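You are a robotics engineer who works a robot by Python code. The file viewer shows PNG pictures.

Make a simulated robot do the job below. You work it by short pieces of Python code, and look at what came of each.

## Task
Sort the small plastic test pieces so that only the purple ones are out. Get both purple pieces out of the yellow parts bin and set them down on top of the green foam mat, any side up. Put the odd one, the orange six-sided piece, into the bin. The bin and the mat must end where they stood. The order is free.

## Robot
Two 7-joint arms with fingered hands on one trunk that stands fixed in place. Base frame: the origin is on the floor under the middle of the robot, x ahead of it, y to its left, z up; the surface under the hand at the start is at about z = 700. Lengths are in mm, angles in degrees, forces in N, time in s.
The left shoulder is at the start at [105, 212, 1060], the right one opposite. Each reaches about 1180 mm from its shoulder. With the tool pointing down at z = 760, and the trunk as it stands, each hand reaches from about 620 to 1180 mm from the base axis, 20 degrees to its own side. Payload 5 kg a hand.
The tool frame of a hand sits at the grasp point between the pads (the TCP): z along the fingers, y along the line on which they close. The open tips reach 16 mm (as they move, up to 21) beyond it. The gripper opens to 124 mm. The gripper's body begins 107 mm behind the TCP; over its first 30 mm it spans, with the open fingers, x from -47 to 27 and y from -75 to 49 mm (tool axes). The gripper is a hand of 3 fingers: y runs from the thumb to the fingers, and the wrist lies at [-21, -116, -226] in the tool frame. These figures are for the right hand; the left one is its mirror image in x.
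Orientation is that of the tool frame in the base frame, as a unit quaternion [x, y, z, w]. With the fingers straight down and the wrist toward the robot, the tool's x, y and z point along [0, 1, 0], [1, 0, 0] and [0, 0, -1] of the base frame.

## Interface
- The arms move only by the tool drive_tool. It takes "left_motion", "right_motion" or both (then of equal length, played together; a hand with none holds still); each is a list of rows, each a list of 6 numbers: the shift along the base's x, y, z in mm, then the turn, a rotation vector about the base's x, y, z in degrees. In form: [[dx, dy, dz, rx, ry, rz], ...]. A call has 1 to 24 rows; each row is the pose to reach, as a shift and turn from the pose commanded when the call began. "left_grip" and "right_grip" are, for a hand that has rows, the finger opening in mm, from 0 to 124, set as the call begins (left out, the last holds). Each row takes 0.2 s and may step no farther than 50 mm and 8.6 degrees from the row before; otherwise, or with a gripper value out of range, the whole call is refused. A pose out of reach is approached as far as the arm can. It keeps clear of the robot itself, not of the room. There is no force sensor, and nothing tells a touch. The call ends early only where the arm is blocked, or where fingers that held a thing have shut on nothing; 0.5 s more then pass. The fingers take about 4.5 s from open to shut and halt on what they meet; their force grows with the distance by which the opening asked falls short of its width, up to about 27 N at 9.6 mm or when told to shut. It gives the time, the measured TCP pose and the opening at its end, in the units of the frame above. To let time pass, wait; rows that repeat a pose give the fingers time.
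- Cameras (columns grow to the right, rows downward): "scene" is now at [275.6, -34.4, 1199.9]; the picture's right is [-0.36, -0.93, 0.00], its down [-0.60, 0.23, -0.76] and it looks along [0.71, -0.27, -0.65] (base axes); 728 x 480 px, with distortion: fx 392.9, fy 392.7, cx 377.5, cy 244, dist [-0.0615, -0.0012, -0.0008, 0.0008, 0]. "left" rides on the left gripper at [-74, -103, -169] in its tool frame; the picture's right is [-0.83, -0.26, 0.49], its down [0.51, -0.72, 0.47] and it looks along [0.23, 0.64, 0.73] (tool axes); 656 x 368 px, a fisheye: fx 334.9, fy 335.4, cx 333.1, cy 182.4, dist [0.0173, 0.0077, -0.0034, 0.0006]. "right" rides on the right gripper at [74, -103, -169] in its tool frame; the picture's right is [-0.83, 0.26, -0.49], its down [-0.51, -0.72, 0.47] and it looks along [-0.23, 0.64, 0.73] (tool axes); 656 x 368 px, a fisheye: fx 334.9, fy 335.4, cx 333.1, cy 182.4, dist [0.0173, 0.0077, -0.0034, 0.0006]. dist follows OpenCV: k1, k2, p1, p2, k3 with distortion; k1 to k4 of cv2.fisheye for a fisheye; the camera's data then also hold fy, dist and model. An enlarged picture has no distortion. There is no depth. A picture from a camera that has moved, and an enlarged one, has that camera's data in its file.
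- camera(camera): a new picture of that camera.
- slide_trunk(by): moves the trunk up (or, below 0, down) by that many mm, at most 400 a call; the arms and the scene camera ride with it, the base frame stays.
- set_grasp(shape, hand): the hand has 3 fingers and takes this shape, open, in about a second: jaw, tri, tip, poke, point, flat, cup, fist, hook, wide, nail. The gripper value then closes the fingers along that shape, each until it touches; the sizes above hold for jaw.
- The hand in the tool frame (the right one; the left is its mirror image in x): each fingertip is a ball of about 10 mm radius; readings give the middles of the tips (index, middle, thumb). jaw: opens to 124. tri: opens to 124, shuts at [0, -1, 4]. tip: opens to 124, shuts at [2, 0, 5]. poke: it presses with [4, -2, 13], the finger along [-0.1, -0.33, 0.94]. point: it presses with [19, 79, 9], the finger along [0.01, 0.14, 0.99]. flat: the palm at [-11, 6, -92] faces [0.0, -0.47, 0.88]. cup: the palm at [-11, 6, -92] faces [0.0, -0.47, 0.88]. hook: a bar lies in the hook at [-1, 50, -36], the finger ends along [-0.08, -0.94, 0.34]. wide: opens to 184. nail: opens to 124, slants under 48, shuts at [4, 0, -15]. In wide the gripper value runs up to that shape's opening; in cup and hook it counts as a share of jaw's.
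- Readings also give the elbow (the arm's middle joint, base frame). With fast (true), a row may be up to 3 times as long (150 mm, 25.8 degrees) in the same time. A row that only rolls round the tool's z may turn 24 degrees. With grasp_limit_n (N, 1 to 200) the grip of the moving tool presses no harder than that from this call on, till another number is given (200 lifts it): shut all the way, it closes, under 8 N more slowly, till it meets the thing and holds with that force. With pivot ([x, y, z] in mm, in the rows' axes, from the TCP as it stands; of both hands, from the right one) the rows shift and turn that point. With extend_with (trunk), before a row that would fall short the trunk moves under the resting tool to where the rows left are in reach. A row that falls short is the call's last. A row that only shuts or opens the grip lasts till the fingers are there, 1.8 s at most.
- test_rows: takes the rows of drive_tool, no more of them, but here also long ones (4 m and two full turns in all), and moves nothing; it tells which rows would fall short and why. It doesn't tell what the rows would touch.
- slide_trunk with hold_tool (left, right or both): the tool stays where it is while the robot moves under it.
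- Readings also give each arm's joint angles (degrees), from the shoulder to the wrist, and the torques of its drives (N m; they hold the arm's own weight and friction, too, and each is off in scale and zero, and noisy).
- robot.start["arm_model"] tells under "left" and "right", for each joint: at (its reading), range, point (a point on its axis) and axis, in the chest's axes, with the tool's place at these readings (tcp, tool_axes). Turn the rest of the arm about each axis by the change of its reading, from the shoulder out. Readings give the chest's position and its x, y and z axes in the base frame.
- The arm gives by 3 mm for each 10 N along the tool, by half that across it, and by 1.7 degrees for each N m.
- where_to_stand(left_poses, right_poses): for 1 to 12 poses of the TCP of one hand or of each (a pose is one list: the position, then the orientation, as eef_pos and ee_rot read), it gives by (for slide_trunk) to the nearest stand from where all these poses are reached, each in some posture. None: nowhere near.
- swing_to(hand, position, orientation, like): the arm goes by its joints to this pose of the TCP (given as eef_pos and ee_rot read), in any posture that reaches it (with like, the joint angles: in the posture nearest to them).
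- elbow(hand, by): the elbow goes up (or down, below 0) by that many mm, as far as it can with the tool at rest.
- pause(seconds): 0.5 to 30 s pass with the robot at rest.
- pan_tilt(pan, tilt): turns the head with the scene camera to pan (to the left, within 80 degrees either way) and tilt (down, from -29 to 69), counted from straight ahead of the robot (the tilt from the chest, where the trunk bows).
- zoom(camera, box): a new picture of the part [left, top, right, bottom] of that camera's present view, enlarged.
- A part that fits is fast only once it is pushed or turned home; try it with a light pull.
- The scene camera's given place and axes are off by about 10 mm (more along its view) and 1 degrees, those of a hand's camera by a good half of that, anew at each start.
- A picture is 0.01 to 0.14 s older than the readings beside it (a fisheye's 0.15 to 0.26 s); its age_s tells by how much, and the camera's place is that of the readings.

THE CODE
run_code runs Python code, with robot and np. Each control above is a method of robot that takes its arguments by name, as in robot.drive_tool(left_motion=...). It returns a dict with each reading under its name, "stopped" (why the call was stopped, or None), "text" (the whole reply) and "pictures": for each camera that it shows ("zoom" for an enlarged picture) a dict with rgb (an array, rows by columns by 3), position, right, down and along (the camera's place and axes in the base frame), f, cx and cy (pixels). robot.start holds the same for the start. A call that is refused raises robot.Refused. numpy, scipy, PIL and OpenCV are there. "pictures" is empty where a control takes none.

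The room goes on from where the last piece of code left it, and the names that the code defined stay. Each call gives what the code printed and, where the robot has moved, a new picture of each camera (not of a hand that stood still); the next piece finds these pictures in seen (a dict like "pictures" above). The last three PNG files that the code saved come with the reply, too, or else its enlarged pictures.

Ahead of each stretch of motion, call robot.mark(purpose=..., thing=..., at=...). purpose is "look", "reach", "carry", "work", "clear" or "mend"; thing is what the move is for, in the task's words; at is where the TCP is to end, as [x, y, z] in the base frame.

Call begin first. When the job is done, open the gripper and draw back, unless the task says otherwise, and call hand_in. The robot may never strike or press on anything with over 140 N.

Request:
begin()

```text
The code runs in /workdir/runs/start0.
clock: 0.0
left_eef_pos: [763.5, 197.7, 1045.9]
left_ee_rot: [0.707, 0.707, -0.001, -0.001]
left_finger_gap: 123.6
left_shape: jaw
left_fingertips: [[-8.7, 71.2, 3.2], [15.5, 70.9, 4.9], [-0.2, -71.9, 2.3]]
left_joint angles: [106.7, 35.4, -31.9, 110.7, 50.5, -115.2, 42.2]
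left_joint torques: [45.66, 3.67, 9.67, 1.6, -0.76, 0.77, -0.11]
left_elbow: [491.7, 473.8, 946.9]
right_eef_pos: [684.0, -380.6, 1089.0]
right_ee_rot: [0.707, 0.707, 0.0, 0.0]
right_finger_gap: 124.0
right_shape: jaw
right_fingertips: [[8.5, 70.8, 4.0], [-15.9, 71.5, 5.0], [0.6, -71.6, 2.5]]
right_joint angles: [27.5, 120.1, 24.8, 114.1, 99.7, -58.7, 39.6]
right_joint torques: [21.48, 23.65, 14.37, -8.95, -0.56, 0.96, 0.43]
right_elbow: [179.9, -619.4, 1304.7]
trunk travel left (down, up): [-248.0, 315.0]
chest position: [88.9, 0.3, 1070.7]
chest axes: [[0.7936, -0.0002, -0.6084], [0.0002, 1.0, 0.0], [0.6084, -0.0001, 0.7936]]
head pan, tilt: [-20.9, 40.4]
at 0 s; pictures: scene, right, left
```

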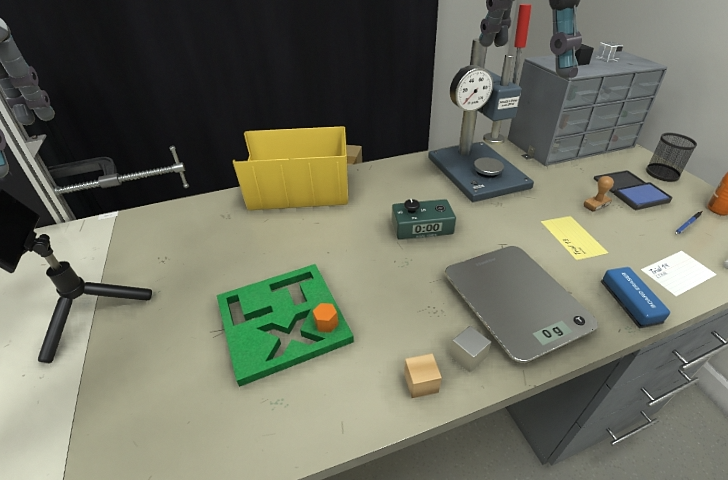

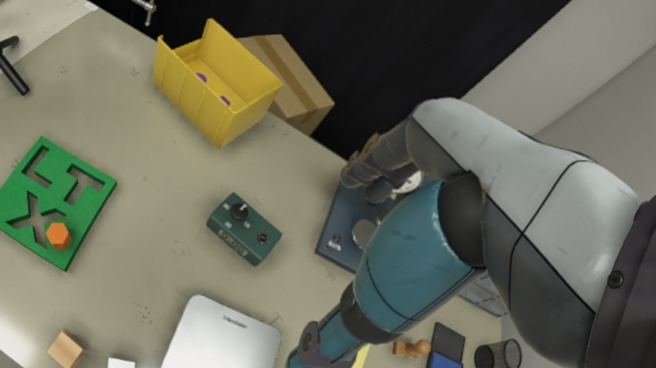

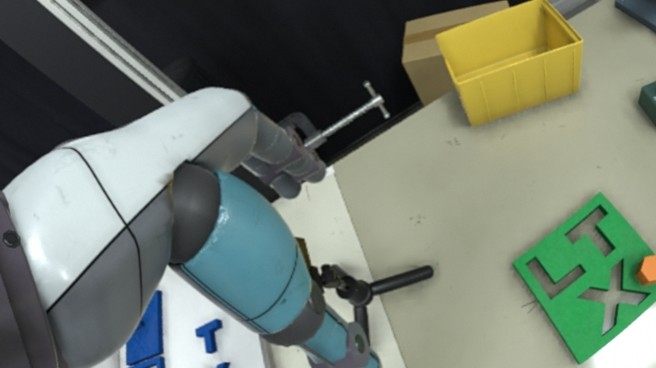

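```python
import json
print(robot.start.keys())
for k,v in robot.start['pictures'].items():
    print(k,{a:b for a,b in v.items() if a!='rgb'})
print(json.dumps(robot.start['arm_model'],default=str))
z1=robot.zoom(camera='scene',box=[205,250,375,395])
z2=robot.zoom(camera='scene',box=[215,110,375,225])
z3=robot.zoom(camera='right',box=[140,5,300,160])
for z in (z1,z2,z3):
    v=z['pictures']['zoom']; print(v['rgb'].shape,{a:b for a,b in v.items() if a!='rgb'})
```

```text
dict_keys(['stopped', 'text', 'clock', 'left_eef_pos', 'left_ee_rot', 'left_finger_gap', 'left_shape', 'left_fingertips', 'left_joint angles', 'left_joint torques', 'left_elbow', 'right_eef_pos', 'right_ee_rot', 'right_finger_gap', 'right_shape', 'right_fingertips', 'right_joint angles', 'right_joint torques', 'right_elbow', 'trunk travel left (down, up)', 'chest position', 'chest axes', 'head pan, tilt', 'pictures', 'arm_model'])
scene {'position': array([ 275.6,  -34.4, 1199.9]), 'right': array([-0.3575, -0.9339,  0.    ]), 'down': array([-0.6048,  0.2315, -0.762 ]), 'along': array([ 0.7116, -0.2724, -0.6476]), 'f': 392.9, 'cx': 377.5, 'cy': 244.0, 'fy': 392.7, 'dist': array([-0.0615, -0.0012, -0.0008,  0.0008,  0.    ]), 'model': 'radial', 'age_s': 0.04}
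right {'position': array([ 580.5, -309.8, 1258. ]), 'right': array([ 0.2606, -0.8298,  0.4935]), 'down': array([-0.7211, -0.5072, -0.4719]), 'along': array([ 0.6419, -0.2328, -0.7305]), 'f': 334.9, 'cx': 333.1, 'cy': 182.4, 'fy': 335.4, 'dist': array([ 0.0173,  0.0077, -0.0034,  0.0006]), 'model': 'fisheye', 'age_s': 0.181}
left {'position': array([ 659. ,  123.6, 1216.9]), 'right': array([-0.2618, -0.8302, -0.4921]), 'down': array([-0.722 ,  0.5069, -0.471 ]), 'along': array([ 0.6405,  0.232 , -0.7321]), 'f': 334.9, 'cx': 333.1, 'cy': 182.4, 'fy': 335.4, 'dist': array([ 0.0173,  0.0077, -0.0034,  0.0006]), 'model': 'fisheye', 'age_s': 0.212}
{"left": {"at": [106.72, 35.4, -31.92, 110.73, 50.46, -115.17, 42.21], "range": [[-66.0, 170.0], [-23.0, 147.0], [-147.0, 147.0], [2.0, 144.0], [-164.0, 164.0], [-115.0, 115.0], [-172.0, 172.0]], "point": [[20.0, 127.9, 0.0], [20.0, 211.7, 0.0], [132.0, 294.9, 33.7], [395.2, 473.4, 144.5], [389.5, 401.4, 271.2], [320.3, 218.8, 499.3], [373.3, 218.8, 484.6]], "axis": [[0.0, -1.0, 0.0], [-0.2877, 0.0, 0.9577], [-0.7807, -0.5793, -0.2345], [0.623, -0.6919, -0.3649], [0.2304, 0.6081, -0.7597], [-0.1799, -0.7406, -0.6474], [-0.9635, 0.0, 0.2676]], "slides": [false, false, false, false, false, false, false], "tcp": [549.4, 197.5, 390.8], "tool_axes": [[0.0001, 1.0, 0.0001], [0.7936, -0.0001, 0.6084], [0.6084, 0.0001, -0.7936]]}, "right": {"at": [27.53, 120.11, 24.79, 114.06, 99.66, -58.7, 39.6], "range": [[-66.0, 170.0], [-23.0, 147.0], [-147.0, 147.0], [2.0, 144.0], [-164.0, 164.0], [-115.0, 115.0], [-172.0, 172.0]], "point": [[20.0, -128.0, 0.0], [20.0, -211.7, 0.0], [-13.3, -335.9, 63.8], [-68.0, -618.0, 239.4], [29.3, -566.3, 334.9], [232.4, -402.7, 483.7], [285.4, -402.7, 469.0]], "axis": [[0.0, -1.0, 0.0], [-0.8868, 0.0, -0.4622], [-0.2319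, -0.8651, 0.4449], [-0.7348, 0.4554, 0.5026], [0.6765, 0.5448, 0.4955], [0.1707, -0.7705, 0.6142], [0.9636, 0.0003, -0.2674]], "slides": [false, false, false, false, false, false, false], "tcp": [461.5, -381.3, 375.2], "tool_axes": [[-0.0003, 1.0, 0.0001], [0.7935, 0.0002, 0.6086], [0.6086, 0.0003, -0.7935]]}}
(479, 728, 3) {'position': array([ 275.6,  -34.4, 1199.9]), 'right': array([-0.3575, -0.9339,  0.    ]), 'down': array([-0.6048,  0.2315, -0.762 ]), 'along': array([ 0.7116, -0.2724, -0.6476]), 'f': 1264.8, 'cx': 652.4, 'cy': -19.5, 'age_s': 0.04}
(479, 728, 3) {'position': array([ 275.6,  -34.4, 1199.9]), 'right': array([-0.3575, -0.9339,  0.    ]), 'down': array([-0.6048,  0.2315, -0.762 ]), 'along': array([ 0.7116, -0.2724, -0.6476]), 'f': 1601.5, 'cx': 706.7, 'cy': 556.4, 'age_s': 0.04}
(656, 656, 3) {'position': array([ 580.5, -309.8, 1258. ]), 'right': array([ 0.2606, -0.8298,  0.4935]), 'down': array([-0.7211, -0.5072, -0.4719]), 'along': array([ 0.6419, -0.2328, -0.7305]), 'f': 1059.4, 'cx': 760.9, 'cy': 712.4, 'age_s': 0.181}
at 0 s; pictures: 002_zoom.png, 003_zoom.png, 004_zoom.png
```

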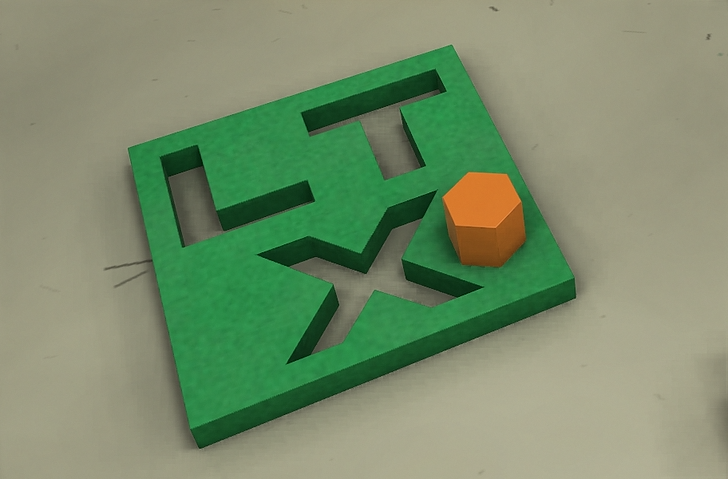

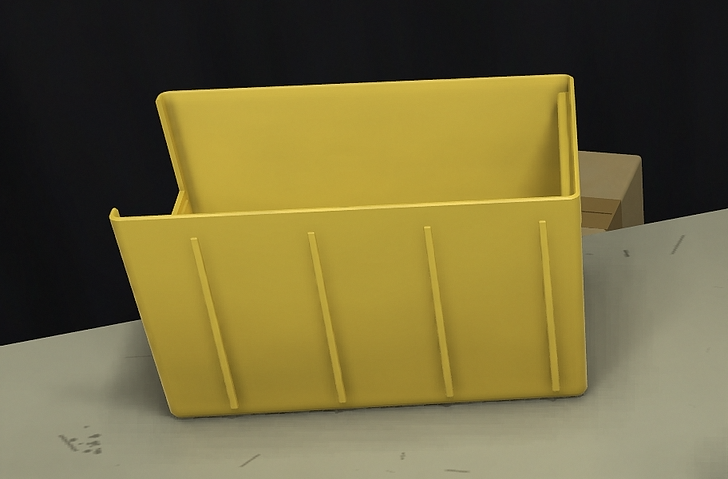

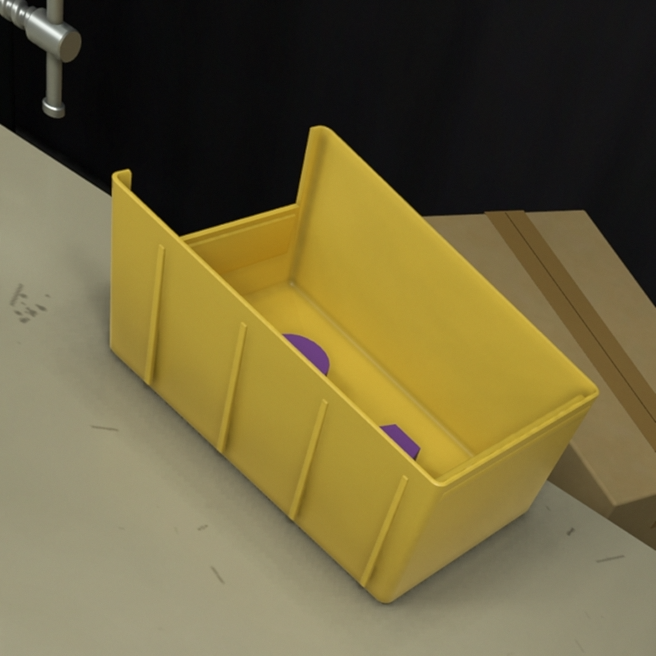

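```python
import cv2
from PIL import Image
from scipy.spatial.transform import Rotation as Rot
def ray(p,u,v):
    if 'dist' in p and p.get('model') is not None:
        K=np.array([[p['f'],0,p['cx']],[0,p.get('fy',p['f']),p['cy']],[0,0,1.]])
        pt=np.array([[[u,v]]],float)
        if p['model']=='fisheye': q=cv2.fisheye.undistortPoints(pt,K,np.array(p['dist']))[0,0]
        else: q=cv2.undistortPoints(pt,K,np.array(p['dist']))[0,0]
    else: q=np.array([(u-p['cx'])/p['f'],(v-p['cy'])/p['f']])
    d=q[0]*p['right']+q[1]*p['down']+p['along']
    return np.array(p['position']),d/np.linalg.norm(d)
def onz(p,u,v,z):
    o,d=ray(p,u,v); return o+d*(z-o[2])/d[2]
def tri(*obs):
    A=np.zeros((3,3));b=np.zeros(3);rs=[ray(*x) for x in obs]
    for o,d in rs:
        M=np.eye(3)-np.outer(d,d);A+=M;b+=M@o
    X=np.linalg.solve(A,b)
    return X.round(1),[round(float(np.linalg.norm(np.cross(X-o,d))),1) for o,d in rs]
def proj(p,X):
    X=np.atleast_2d(X)-p['position']
    c=np.stack([X@p['right'],X@p['down'],X@p['along']],1)
    K=np.array([[p['f'],0,p['cx']],[0,p.get('fy',p['f']),p['cy']],[0,0,1.]])
    if p.get('model')=='fisheye': return cv2.fisheye.projectPoints(c[None],np.zeros(3),np.zeros(3),K,np.array(p['dist']))[0][0]
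    if p.get('model')=='radial': return cv2.projectPoints(c,np.zeros(3),np.zeros(3),K,np.array(p['dist']))[0][:,0]
    return np.stack([p['cx']+p['f']*c[:,0]/c[:,2],p['cy']+p['f']*c[:,1]/c[:,2]],1)
def Z(cam,box): return robot.zoom(camera=cam,box=box)['pictures']['zoom']
S_mat,S_bin,R_bin=[z['pictures']['zoom'] for z in (z1,z2,z3)]
L_bin=Z('left',[425,0,595,135])
R_mat=Z('right',[0,125,135,280])
L_mat=Z('left',[500,185,656,368])
```

```text
at 0 s; pictures: 005_zoom.png, 006_zoom.png, 007_zoom.png
```

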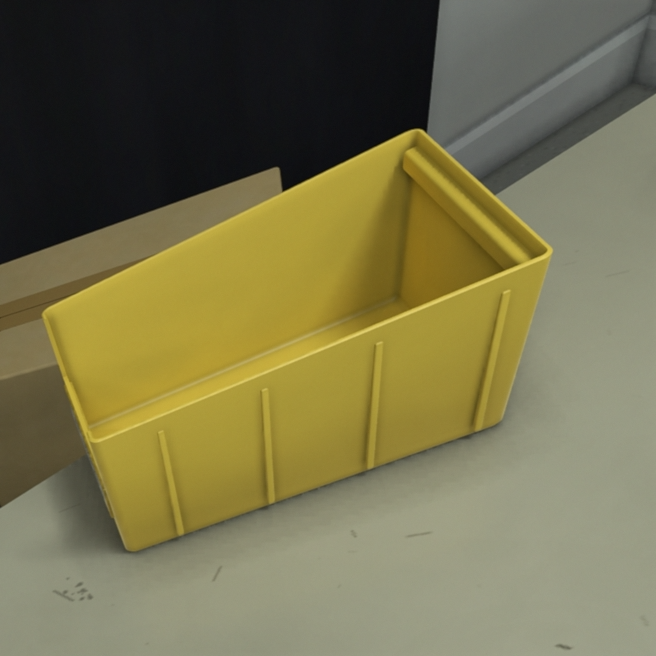

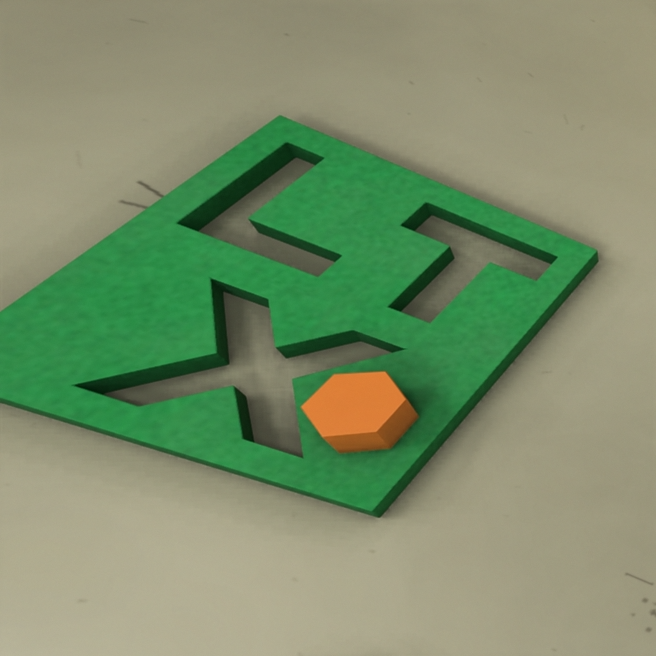

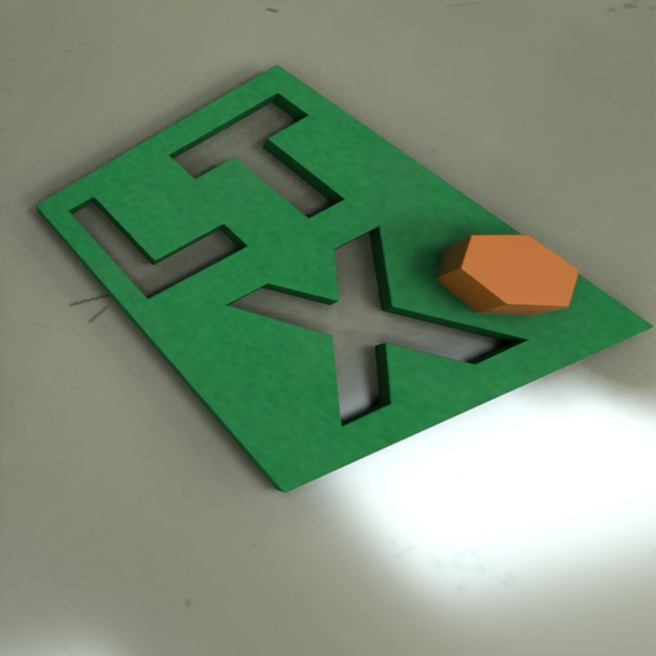

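```python
pts={
'mat_FL':[(S_mat,128,148),(R_mat,280,115),(L_mat,37,206)],
'mat_FR':[(S_mat,452,44),(R_mat,598,251),(L_mat,277,65)],
'mat_NR':[(S_mat,575,278),(R_mat,378,511),(L_mat,652,326)],
'mat_NL':[(S_mat,191,429),(L_mat,286,491)],
'X_fl':[(S_mat,257,254),(R_mat,211,278),(L_mat,226,304)],
'X_nl':[(S_mat,286,364),(R_mat,73,385),(L_mat,342,426)],
'X_nr':[(S_mat,485,287),(R_mat,303,457),(L_mat,529,340)],
'X_fr':[(S_mat,437,190),(R_mat,405,349),(L_mat,379,227)],
'bin_NLtop':[(S_bin,113,218),(R_bin,113,178),(L_bin,97,441)],
'bin_NRtop':[(S_bin,579,196),(R_bin,438,486),(L_bin,551,251)],
'bin_FRtop':[(S_bin,572,75),(R_bin,598,390),(L_bin,420,129)],
'bin_FLtop':[(S_bin,161,93),(R_bin,322,126),(L_bin,45,311)],
'bin_NLbot':[(S_bin,174,416),(R_bin,111,349),(L_bin,130,551)],
'bin_NRbot':[(S_bin,585,394),(R_bin,385,603),(L_bin,502,421)],
'rib1':[(S_bin,194,238),(R_bin,161,246),(L_bin,162,432)],
'rib2':[(S_bin,311,233),(R_bin,243,324),(L_bin,265,389)],
'rib3':[(S_bin,428,227),(R_bin,324,401),(L_bin,379,343)],
'rib4':[(S_bin,543,221),(R_bin,404,477),(L_bin,506,291)],
'hex':[(S_mat,482.5,200),(R_mat,353.5,403),(L_mat,520,270)],
}
for k,o in pts.items():
    print(k,tri(*o), tri(*o[1:]) if len(o)==3 else '')
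```

```text
mat_FL (array([789.6,  63.7, 707.3]), [2.3, 4.2, 4.2]) (array([789.7,  64.8, 707.9]), [4.0, 4.0])
mat_FR (array([ 805.4, -115.5,  708. ]), [0.4, 2.2, 1.9]) (array([ 805.3, -115.5,  708.6]), [2.0, 2.0])
mat_NR (array([ 626.4, -131. ,  709.6]), [1.2, 3.8, 3.6]) (array([ 626.4, -131.6,  710.3]), [3.7, 3.7])
mat_NL (array([607.5,  47. , 713.3]), [1.9, 1.9]) 
X_fl (array([694.1,   9. , 709.8]), [1.4, 3.7, 3.4]) (array([694.2,   9.7, 710.6]), [3.5, 3.5])
X_nl (array([627.4,   4.6, 711.2]), [1.1, 4.0, 3.9]) (array([627.6,   5.2, 711.7]), [3.9, 3.9])
X_nr (array([635.5, -88.7, 711.9]), [0.7, 3.8, 3.3]) (array([635.7, -88.7, 713.2]), [3.5, 3.5])
X_fr (array([701.5, -81.8, 710.2]), [0.4, 3.4, 3.1]) (array([701.6, -81.7, 710.8]), [3.2, 3.2])
bin_NLtop (array([1053.8,  -13.6,  811.8]), [1.7, 1.7, 0.1]) (array([1053.1,  -13.2,  813.5]), [0.7, 0.7])
bin_NRtop (array([ 987.7, -237.6,  815.2]), [2.0, 0.9, 2.6]) (array([ 986.7, -237.2,  817.8]), [1.4, 1.4])
bin_FRtop (array([1128.9, -277.7,  815.5]), [2.2, 0.8, 2.4]) (array([1127.4, -277.2,  818.1]), [1.1, 1.1])
bin_FLtop (array([1196.9,  -52.4,  812.1]), [2.6, 1.6, 1.5]) (array([1195.3,  -51.8,  814.6]), [0.5, 0.5])
bin_NLbot (array([1056.3,  -16.8,  687.8]), [2.0, 1.6, 0.8]) (array([1056. ,  -15.9,  688.9]), [0.7, 0.7])
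bin_NRbot (array([ 990.6, -235.4,  692.4]), [1.8, 1.6, 1.1]) (array([ 989.5, -234.9,  695.4]), [0.5, 0.5])
rib1 (array([1041.1,  -49.1,  800.4]), [1.9, 2.1, 0.3]) (array([1040.3,  -48.6,  802.3]), [1.0, 1.0])
rib2 (array([1024.7, -105.9,  801. ]), [1.9, 1.5, 1.0]) (array([1023.6, -105.6,  803.4]), [0.1, 0.1])
rib3 (array([1007.7, -162.6,  801.9]), [1.8, 1.1, 1.4]) (array([1006.7, -162.3,  804.2]), [0.3, 0.3])
rib4 (array([ 990.6, -218.9,  803.2]), [1.9, 0.6, 2.1]) (array([ 989.6, -218.7,  805.7]), [0.8, 0.8])
hex (array([661.8, -97.7, 741.1]), [0.9, 3.5, 2.9]) (array([662. , -97.8, 742.7]), [3.1, 3.1])
at 0 s; pictures: none, as the robot has not moved
```

```python
R_p=Z('right',[185,58,245,118])
S_hex=Z('scene',[295,290,355,345])
S_hand=Z('scene',[460,0,620,110])
NL=np.array([1053.8,-13.6]);NR=np.array([987.7,-237.6]);FR=np.array([1128.9,-277.7]);FL=np.array([1196.9,-52.4])
bc=(NL+NR+FR+FL)/4
bl=(NL+FL-NR-FR);bl/=np.linalg.norm(bl);bs=np.array([bl[1],-bl[0]])
print(bc,bl,bs)
for uv in [(300,357),(395,448)]:
    for z in (715,725,735):
        X=onz(R_bin,*uv,z);print(uv,X.round(1),((X[:2]-bc)@bs).round(1),((X[:2]-bc)@bl).round(1))
for uv in [(467,171),(507,174),(522,202),(497,228),(455,226),(442,197)]:
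    print(onz(S_mat,*uv,741).round(1))
p0=np.array(robot.start['right_eef_pos'])
for yaw in (-16,30,74):
  for tgt in ([1100,-100,715],[1075,-200,715]):
    r=robot.test_rows(right_motion=[list(np.array(tgt)+[0,0,170]-p0)+[0,0,yaw],list(np.array(tgt)-p0)+[0,0,yaw]])
    print(yaw,tgt,r['text'])
```

```text
[1091.825 -145.325] [0.28599753 0.95823035] [ 0.95823035 -0.28599753]
(300, 357) [1112.1 -103.9  715. ] 7.6 45.5
(300, 357) [1102.4 -107.7  725. ] -0.7 39.1
(300, 357) [1092.6 -111.5  735. ] -9.0 32.6
(395, 448) [1087.9 -184.7  715. ] 7.5 -38.9
(395, 448) [1078.6 -187.   725. ] -0.8 -43.8
(395, 448) [1069.2 -189.3  735. ] -9.1 -48.6
[680.7 -95.  741. ]
[ 672.  -112.2  741. ]
[ 653.1 -114.1  741. ]
[642.6 -99.1 741. ]
[650.6 -81.5 741. ]
[669.3 -80.1 741. ]
-16 [1100, -100, 715] right hand would fall short: row 1, 2 (row 1: joint 2 at its end (1 is at the shoulder); short by 147.0 mm and 4.0 degrees; another posture of the arm reaches the last pose; with extend_with the robot looks for a place from which the rows are in reach)
right fingertips at the last pose, as now bent (base frame): [[1170.0, -112.0, 711.0], [1164.0, -136.0, 710.0], [1030.0, -81.0, 713.0]]
-16 [1075, -200, 715] right hand would fall short: row 1, 2 (row 1: joint 2 at its end (1 is at the shoulder); short by 66.0 mm and 3.0 degrees; another posture of the arm reaches the last pose; with extend_with the robot looks for a place from which the rows are in reach)
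right fingertips at the last pose, as now bent (base frame): [[1145.0, -212.0, 711.0], [1139.0, -236.0, 710.0], [1005.0, -181.0, 713.0]]
30 [1100, -100, 715] right hand would fall short: row 1, 2 (row 1: joint 2 at its end (1 is at the shoulder); short by 123.0 mm and 6.0 degrees; another posture of the arm reaches the last pose; with extend_with the robot looks for a place from which the rows are in reach)
right fingertips at the last pose, as now bent (base frame): [[1156.0, -57.0, 711.0], [1170.0, -79.0, 710.0], [1037.0, -137.0, 713.0]]
30 [1075, -200, 715] right hand would fall short: row 1, 2 (row 1: joint 2 at its end (1 is at the shoulder); short by 54.0 mm and 3.0 degrees; another posture of the arm reaches the last pose; with extend_with the robot looks for a place from which the rows are in reach)
right fingertips at the last pose, as now bent (base frame): [[1131.0, -157.0, 711.0], [1145.0, -179.0, 710.0], [1012.0, -237.0, 713.0]]
74 [1100, -100, 715] right hand would fall short: row 1, 2 (row 1: joint 2 at its end (1 is at the shoulder); short by 151.0 mm and 21.0 degrees; no clear posture reaches the last pose from here; with extend_with the robot looks for a place from which the rows are in reach)
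right fingertips at the last pose, as now bent (base frame): [[1110.0, -30.0, 711.0], [1135.0, -36.0, 710.0], [1080.0, -170.0, 713.0]]
74 [1075, -200, 715] right hand would fall short: row 1, 2 (row 1: joint 2 at its end (1 is at the shoulder); short by 100.0 mm and 16.0 degrees; the last pose is in reach with the trunk moved by -150.0 mm; with extend_with the robot looks for a place from which the rows are in reach)
right fingertips at the last pose, as now bent (base frame): [[1085.0, -130.0, 711.0], [1110.0, -136.0, 710.0], [1055.0, -270.0, 713.0]]
at 0 s; pictures: scene, 008_zoom.png, 009_zoom.png, 010_zoom.png
```

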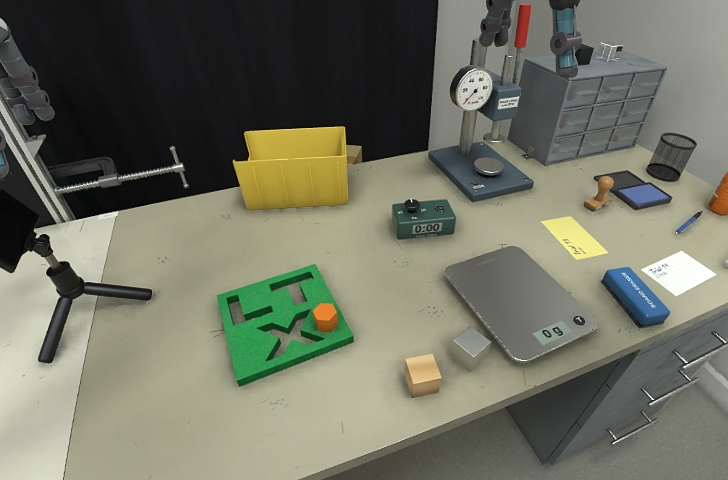

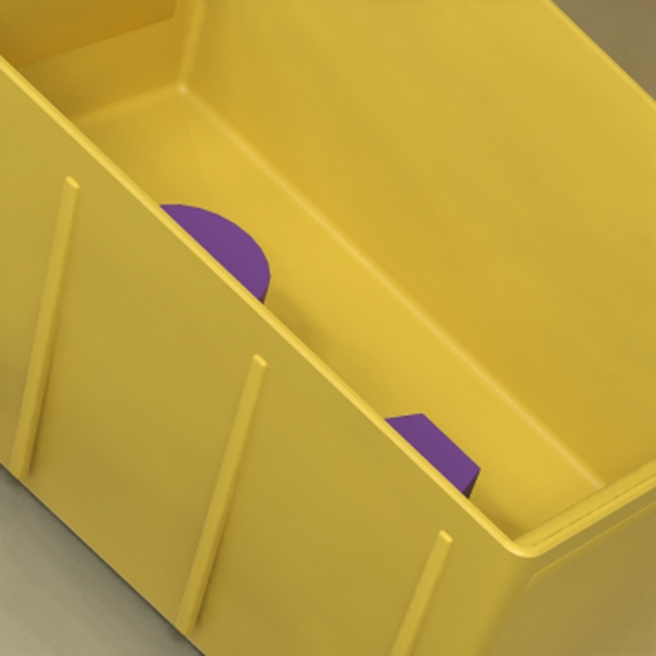

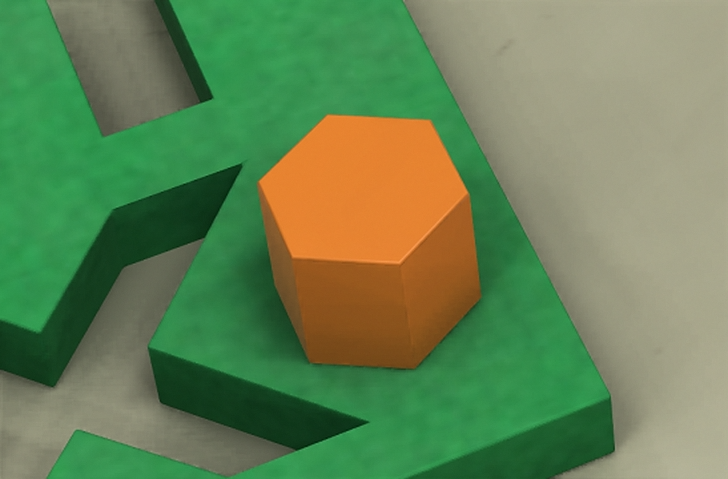

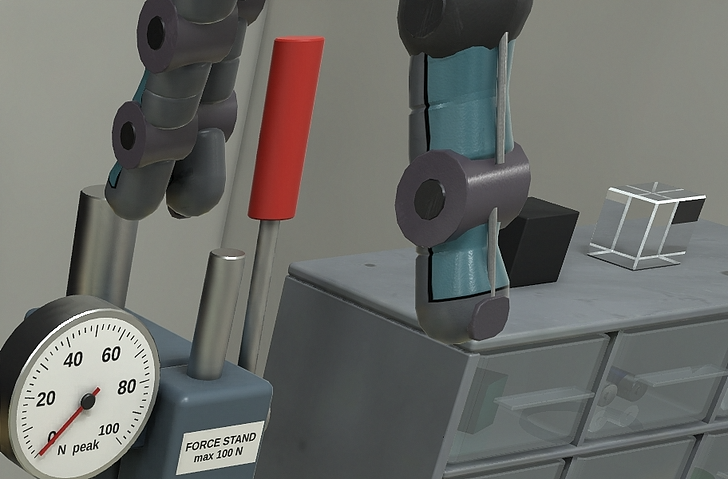

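```python
AM=robot.start['arm_model']
def fk(hand,q,chest_p,chest_ax):
    m=AM[hand];Rm=np.eye(3);t=np.zeros(3);P=[]
    for i in range(7):
        p=np.array(m['point'][i]);a=np.array(m['axis'][i]);a=a/np.linalg.norm(a)
        P.append(Rm@p+t)
        Ri=Rot.from_rotvec(a*np.radians(q[i]-m['at'][i])).as_matrix()
        t=t+Rm@(p-Ri@p);Rm=Rm@Ri
    C=np.array(chest_ax).T
    tcp=C@(Rm@np.array(m['tcp'])+t)+chest_p
    T=C@Rm@np.array(m['tool_axes']).T
    return tcp,T,np.array([C@x+chest_p for x in P])
st=robot.start
cp=np.array(st['chest position']);ca=np.array(st['chest axes'])
for h in ('left','right'):
    tcp,T,P=fk(h,st[h+'_joint angles'],cp,ca);print(tcp.round(1),T.round(2),P.round(0))
R0=np.array([[0,1,0],[1,0,0],[0,0,-1.]]).T
def Ry(yaw,tx=0,ty=0):
    # yaw about base z; tx,ty about tool's own x,y
    return Rot.from_euler('z',yaw,degrees=True).as_matrix()@R0@Rot.from_rotvec(np.radians([tx,ty,0])).as_matrix()
def pose(p,Rm): return [float(x) for x in p]+[float(x) for x in Rot.from_matrix(Rm).as_quat()]
for yaw in (30,45,60,74):
    ps=[pose([1095,-110,715],Ry(yaw)),pose([1075,-190,715],Ry(yaw)),pose([1095,-110,870],Ry(yaw)),pose([1075,-190,870],Ry(yaw)),pose([662,-98,725],Ry(yaw)),pose([660,25,725],Ry(yaw))]
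    print(yaw,robot.where_to_stand(right_poses=ps)['text'])
for yaw in (-60,-76,-90,-106):
    ps=[pose([1095,-110,715],Ry(yaw)),pose([1075,-190,715],Ry(yaw)),pose([1095,-110,870],Ry(yaw)),pose([1075,-190,870],Ry(yaw)),pose([662,-98,725],Ry(yaw)),pose([660,25,725],Ry(yaw))]
    print(yaw,robot.where_to_stand(left_poses=ps)['text'])
S0=st['pictures']['scene']
for n,uv in dict(fs1=(428,158),fs2=(472,202),fs3=(535,188),timer1=(397,240),timer2=(455,234),tripod=(152,297),tr2=(45,362),scale=(444,275)).items(): print(n,onz(S0,*uv,697).round(0))
print(tri((S0,472,88),(st['pictures']['right'],405,180)))
```

```text
[ 762.6  197.8 1046.3] [[ 0.  1. -0.]
 [ 1. -0. -0.]
 [-0. -0. -1.]] [[ 105.  128. 1059.]
 [ 105.  212. 1059.]
 [ 214.  295. 1017.]
 [ 490.  474.  945.]
 [ 563.  402. 1049.]
 [ 647.  219. 1272.]
 [ 680.  219. 1228.]]
[ 683.1 -380.7 1087.2] [[-0.  1. -0.]
 [ 1.  0.  0.]
 [ 0. -0. -1.]] [[ 105. -128. 1059.]
 [ 105. -211. 1059.]
 [ 117. -336. 1129.]
 [ 181. -618. 1302.]
 [ 316. -566. 1318.]
 [ 568. -402. 1313.]
 [ 601. -402. 1269.]]
30 by: None
45 by: None
60 by: None
74 by: None
-60 by: None
-76 by: None
-90 by: None
-106 by: None
fs1 [1112. -499.  697.]
fs2 [ 889. -499.  697.]
fs3 [ 887. -674.  697.]
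timer1 [ 826. -287.  697.]
timer2 [ 801. -405.  697.]
tripod [835. 172. 697.]
tr2 [749. 328. 697.]
scale [ 704. -327.  697.]
(array([ 972.4, -524.6,  921.2]), [11.9, 11.9])
at 0 s; pictures: scene
```

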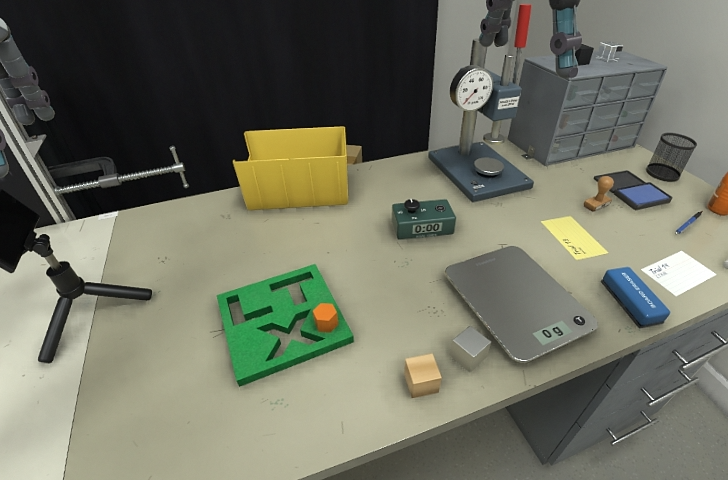

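```python
P=[[1095,-110,715],[1075,-190,715],[1095,-110,860],[1075,-190,860],[662,-98,725],[660,25,725]]
for yaw in (-16,15,30,45,60,74):
    print('R',yaw,[robot.where_to_stand(right_poses=[pose(p,Ry(yaw))]).get('by') for p in P])
for yaw in (-16,-45,-60,-76,-90,-106):
    print('L',yaw,[robot.where_to_stand(left_poses=[pose(p,Ry(yaw))]).get('by') for p in P])
```

```text
R -16 [-200.0, -200.0, -100.0, -100.0, 0.0, 0.0]
R 15 [-200.0, -200.0, -100.0, -100.0, 0.0, 0.0]
R 30 [-200.0, -200.0, -200.0, -100.0, 0.0, 0.0]
R 45 [-200.0, -200.0, None, None, 0.0, 0.0]
R 60 [None, None, None, None, 0.0, 0.0]
R 74 [None, None, None, None, 0.0, 0.0]
L -16 [-200.0, None, None, None, 0.0, 0.0]
L -45 [None, None, None, None, 0.0, 0.0]
L -60 [None, None, None, None, 0.0, 0.0]
L -76 [None, None, None, None, 0.0, 0.0]
L -90 [None, None, None, None, 0.0, 0.0]
L -106 [None, None, None, None, 0.0, 0.0]
at 0 s; pictures: scene
```

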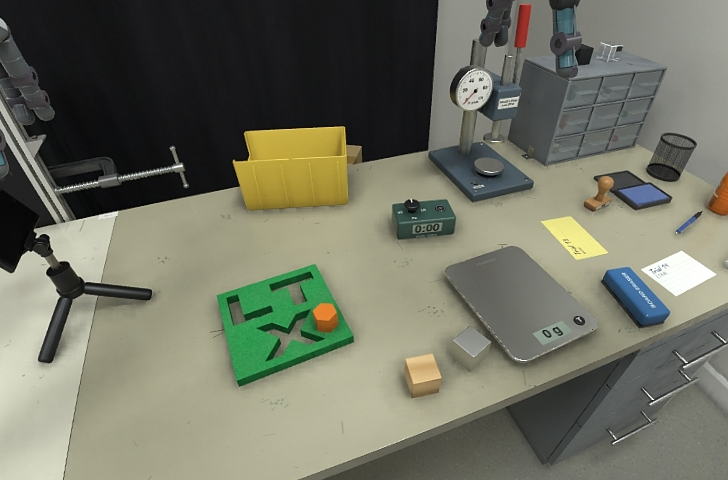

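```python
BL=np.array([*bl,0]);BS=np.array([*bs,0])
def Rg(yaw,lean=0,side=0):
    # lean>0: wrist leans toward the robot (about bin's long axis); side>0: wrist leans to the left
    return Rot.from_rotvec(-BL*np.radians(lean)).as_matrix()@Rot.from_rotvec(-BS*np.radians(side)).as_matrix()@Ry(yaw)
print(Rg(74,10,0)@[0,0,-100],Rg(74,0,10)@[0,0,-100])
for yaw in (45,60,74):
  for lean in (5,10,15,20):
    Rm=Rg(yaw,lean)
    up=-Rm[:,2]*140
    PP=[np.array(P[0]),np.array(P[1]),P[0]+np.array([-10,0,135]),P[1]+np.array([-10,0,135])]
    print('R',yaw,lean,[robot.where_to_stand(right_poses=[pose(p,Rm)]).get('by') for p in PP], robot.where_to_stand(right_poses=[pose(p,Rm) for p in PP]).get('by'), robot.where_to_stand(right_poses=[pose(p,Rm) for p in PP+P[4:]]).get('by'))
```

```text
[-16.63949549   4.966295    98.4807753 ] [ 4.966295   16.63949549 98.4807753 ]
R 45 5 [-200.0, -200.0, -200.0, -200.0] -200.0 -200.0
R 45 10 [-200.0, -200.0, -200.0, -200.0] -200.0 -200.0
R 45 15 [-200.0, -200.0, -200.0, -200.0] -200.0 -200.0
R 45 20 [-200.0, -200.0, -200.0, -200.0] -200.0 -200.0
R 60 5 [None, -200.0, None, None] None None
R 60 10 [-200.0, -200.0, -200.0, -200.0] -200.0 -200.0
R 60 15 [-200.0, -200.0, -200.0, -200.0] -200.0 -200.0
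R 60 20 [-200.0, -200.0, -200.0, -200.0] -200.0 -200.0
R 74 5 [None, None, None, None] None None
R 74 10 [None, -200.0, None, None] None None
R 74 15 [-200.0, -200.0, None, -200.0] None None
R 74 20 [-200.0, -200.0, -200.0, -200.0] -200.0 -200.0
at 0 s; pictures: scene
```

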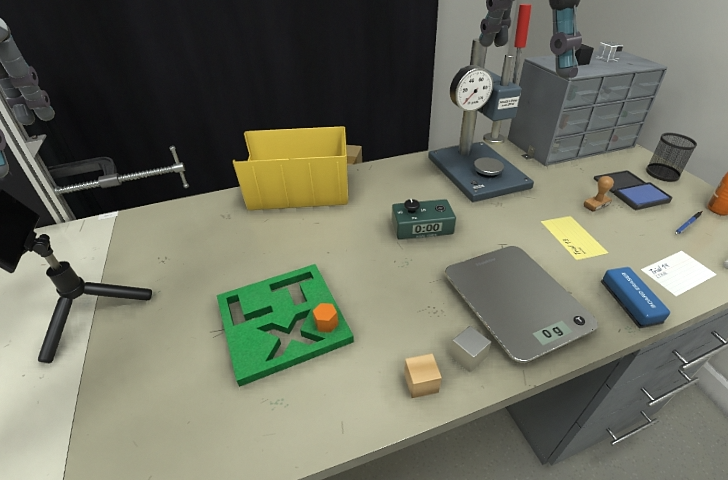

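```python
import time
t0=time.time()
for z in (715,860):
    out=[]
    for x in range(1020,1240,10):
        out.append((x,robot.where_to_stand(right_poses=[pose([x,-150,z],Rg(60,10))]).get('by')))
    print(z,out)
print(time.time()-t0)
L0=st['pictures']['left']
print('hub',tri((S0,70,288),(L0,358,292)),'legend',tri((S0,150,294),(L0,430,272)))
print('edge',onz(S0,300,478,697),onz(S0,700,335,697),onz(S0,118,211,697),onz(S0,420,151,697))
L_t=Z('left',[240,200,440,368]);S_t=Z('scene',[0,150,200,380])
```

```text
715 [(1020, -200.0), (1030, -200.0), (1040, -200.0), (1050, -200.0), (1060, -200.0), (1070, -200.0), (1080, -200.0), (1090, -200.0), (1100, -200.0), (1110, -200.0), (1120, None), (1130, None), (1140, None), (1150, None), (1160, None), (1170, None), (1180, None), (1190, None), (1200, None), (1210, None), (1220, None), (1230, None)]
860 [(1020, -100.0), (1030, -100.0), (1040, -100.0), (1050, -100.0), (1060, -100.0), (1070, -100.0), (1080, -200.0), (1090, None), (1100, None), (1110, None), (1120, None), (1130, None), (1140, None), (1150, None), (1160, None), (1170, None), (1180, None), (1190, None), (1200, None), (1210, None), (1220, None), (1230, None)]
5.419321537017822
hub (array([851.1, 291.6, 744.7]), [4.7, 4.7]) legend (array([845.3, 181.6, 694.2]), [5.1, 5.1])
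edge [462.19655776  -7.7126853  697.        ] [ 429.63106536 -650.44762314  697.        ] [1146.27751517  262.95064005  697.        ] [1155.79801923 -496.58337017  697.        ]
at 0 s; pictures: scene, 217_zoom.png, 218_zoom.png
```

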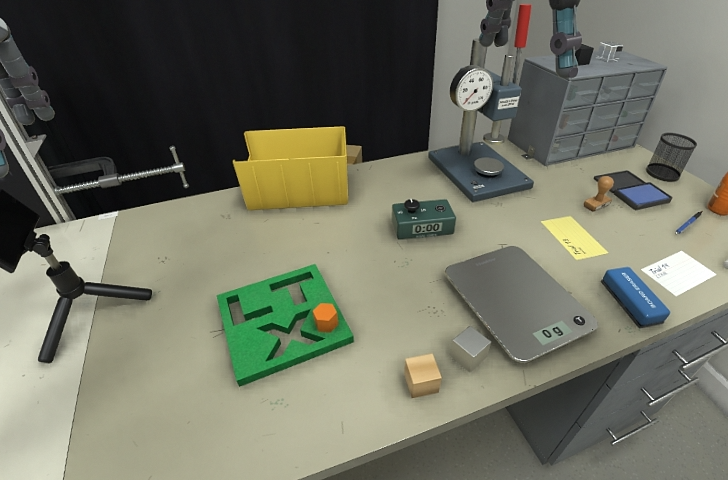

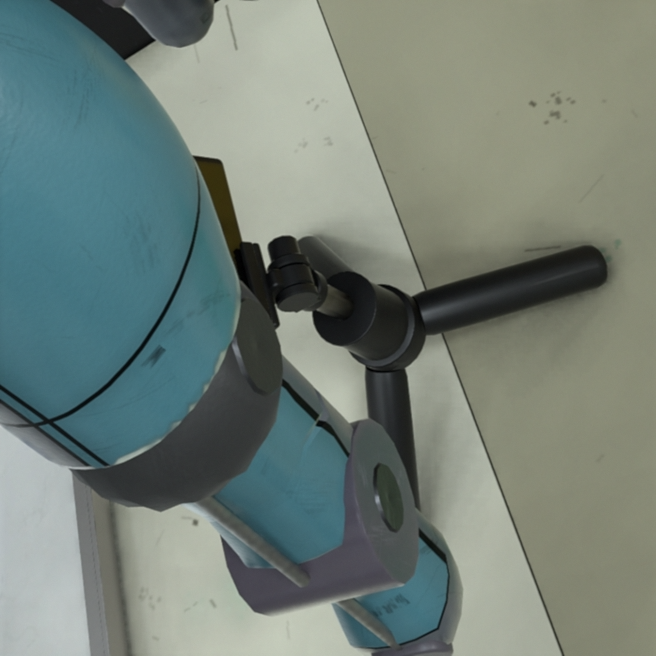

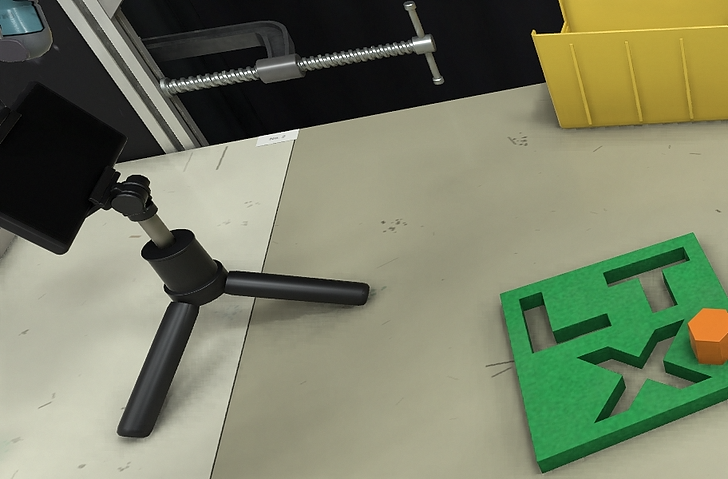

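```python
robot.mark(purpose='reach',thing='purple piece in the yellow parts bin',at=[1092,-112,715])
r=robot.slide_trunk(by=-200,hold_tool='left')
print(r['text'])
```

```text
clock: 3.5
left_eef_pos: [763.7, 198.0, 1046.4]
left_ee_rot: [0.707, 0.707, -0.001, -0.001]
left_finger_gap: 123.6
left_shape: jaw
left_fingertips: [[-8.7, 71.2, 3.2], [15.5, 70.9, 4.9], [-0.2, -71.9, 2.3]]
left_joint angles: [150.7, 41.0, -50.4, 100.4, 75.3, -115.5, 49.9]
left_joint torques: [42.9, -5.33, 9.91, -3.49, -1.08, 0.77, -0.09]
left_elbow: [527.5, 504.6, 957.4]
right_eef_pos: [683.7, -379.8, 889.3]
right_ee_rot: [0.707, 0.707, 0.0, 0.0]
right_finger_gap: 124.0
right_shape: jaw
right_fingertips: [[8.5, 70.8, 4.0], [-15.9, 71.5, 5.0], [0.6, -71.6, 2.5]]
right_joint angles: [45.5, 113.2, 24.9, 120.4, 98.1, -67.2, 41.2]
right_joint torques: [16.9, 24.94, 14.07, -8.2, -0.8, 1.08, 0.47]
right_elbow: [204.3, -647.1, 1044.5]
trunk travel left (down, up): [-48.0, 515.0]
chest position: [152.0, -0.5, 861.7]
chest axes: [[0.6779, 0.0, -0.7351], [0.0, 1.0, 0.0], [0.7351, 0.0, 0.6779]]
head pan, tilt: [-20.9, 40.4]
at 4 s; pictures: scene, right
```

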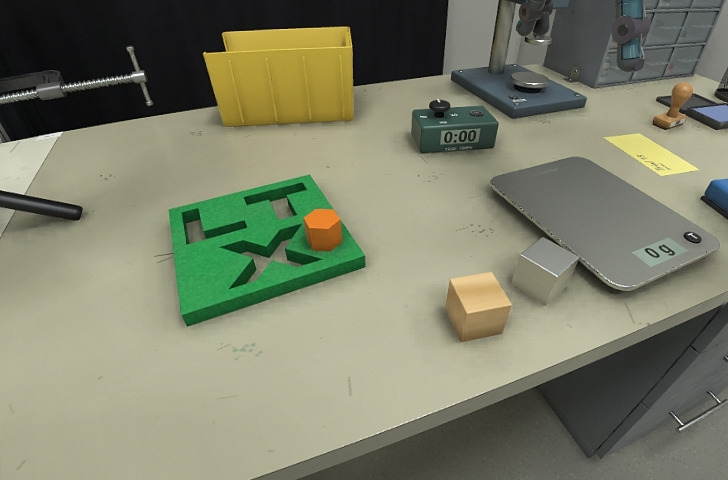

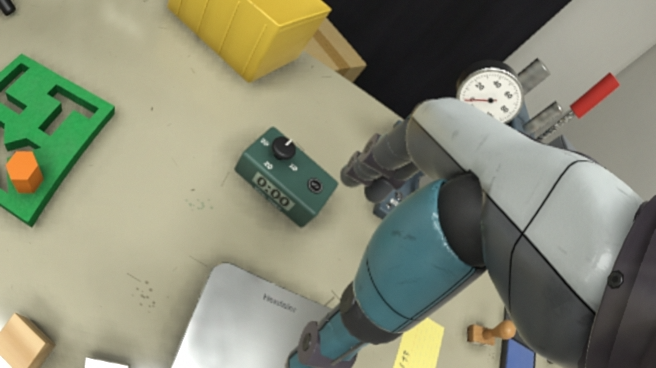

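```python
cur=r
S1=seen['scene'];R1=seen['right']
print({a:b for a,b in S1.items() if a!='rgb'})
S1_mat=Z('scene',[160,165,375,330]);S1_bin=Z('scene',[195,15,365,135]);R1_mat=Z('right',[0,45,125,235])
from scipy.optimize import least_squares
rng=np.array(AM['right']['range'])
def ik(p,Rm,q0,w=0.02):
    cp=np.array(cur['chest position']);ca=np.array(cur['chest axes'])
    def f(q):
        t,T,_=fk('right',q,cp,ca)
        return np.r_[t-p,5*np.degrees(Rot.from_matrix(T@Rm.T).as_rotvec()),w*(q-q0)]
    s=least_squares(f,np.clip(q0,rng[:,0]+.5,rng[:,1]-.5),bounds=(rng[:,0],rng[:,1]))
    return s.x,np.linalg.norm(s.fun[:6]),fk('right',s.x,cp,ca)[2]
np.set_printoptions(suppress=True,precision=1,linewidth=160)
q_now=np.array(cur['right_joint angles'])
rs=np.random.RandomState(0)
for p,Rm in [([1030,-130,880],Rg(60,12))]:
    sols=[]
    for i in range(40):
        q0=rs.uniform(rng[:,0],rng[:,1]) if i else q_now
        q,e,PP=ik(np.array(p),Rm,q0)
        if e<1: sols.append((np.abs(q-q_now).max(),q,PP[3]))
    for s in sorted(sols,key=lambda s:s[0]): print(round(s[0]),s[1],s[2])
```

```text
{'position': array([349.2, -34.4, 971.5]), 'right': array([-3.573e-01, -9.340e-01,  1.000e-04]), 'down': array([-0.6052,  0.2314, -0.7617]), 'along': array([ 0.7114, -0.2722, -0.648 ]), 'f': 392.9, 'cx': 377.5, 'cy': 244.0, 'fy': 392.7, 'dist': array([-0.0615, -0.0012, -0.0008,  0.0008,  0.    ]), 'model': 'radial', 'age_s': 0.036}
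90 [133.2  22.7 -42.3  63.5  72.4 -88.  -31.2] [ 616.9 -374.6  841.4]
92 [131.6  20.9 -37.8  63.5  68.5 -90.4 -32. ] [ 620.8 -362.6  830.3]
95 [130.   18.7 -32.5  63.5  63.9 -93.1 -33.2] [ 625.  -347.1  818.2]
122 [ 126.5   -9.1   18.1   63.5    9.5 -111.5  -58. ] [ 637.6 -147.4  791.4]
125 [ 127.6  -11.9   23.4   63.5    3.2 -111.8  -61.5] [ 635.3 -127.2  799.7]
136 [ 136.2  -23.    49.8   63.5  -25.3 -109.   -77. ] [617.  -50.5 861.1]
136 [ 136.2  -23.    49.8   63.5  -25.3 -109.   -77. ] [617.  -50.5 861. ]
145 [ 170.    28.  -120.2   63.5  -44.1   52.8  139.6] [ 543.1 -409.4 1067.6]
157 [ 162.7   30.7 -104.9   63.5  -58.7   58.6  145.2] [ 557.2 -426.2 1022.9]
162 [159.9  31.2 -99.1  63.5 -63.7  61.  146.7] [ 562.8 -429.5 1005.5]
176 [136.2 -23.   49.8  63.5 154.7 109.  103. ] [617.  -50.5 861. ]
178 [132.7 -19.8  40.6  63.5 164.  110.7 107.9] [624.3 -72.4 836.9]
262 [ 125.6   -6.1   12.6   63.5 -164.   110.7  125.6] [ 639.3 -169.3  784.8]
at 4 s; pictures: 222_zoom.png, 223_zoom.png, 224_zoom.png
```

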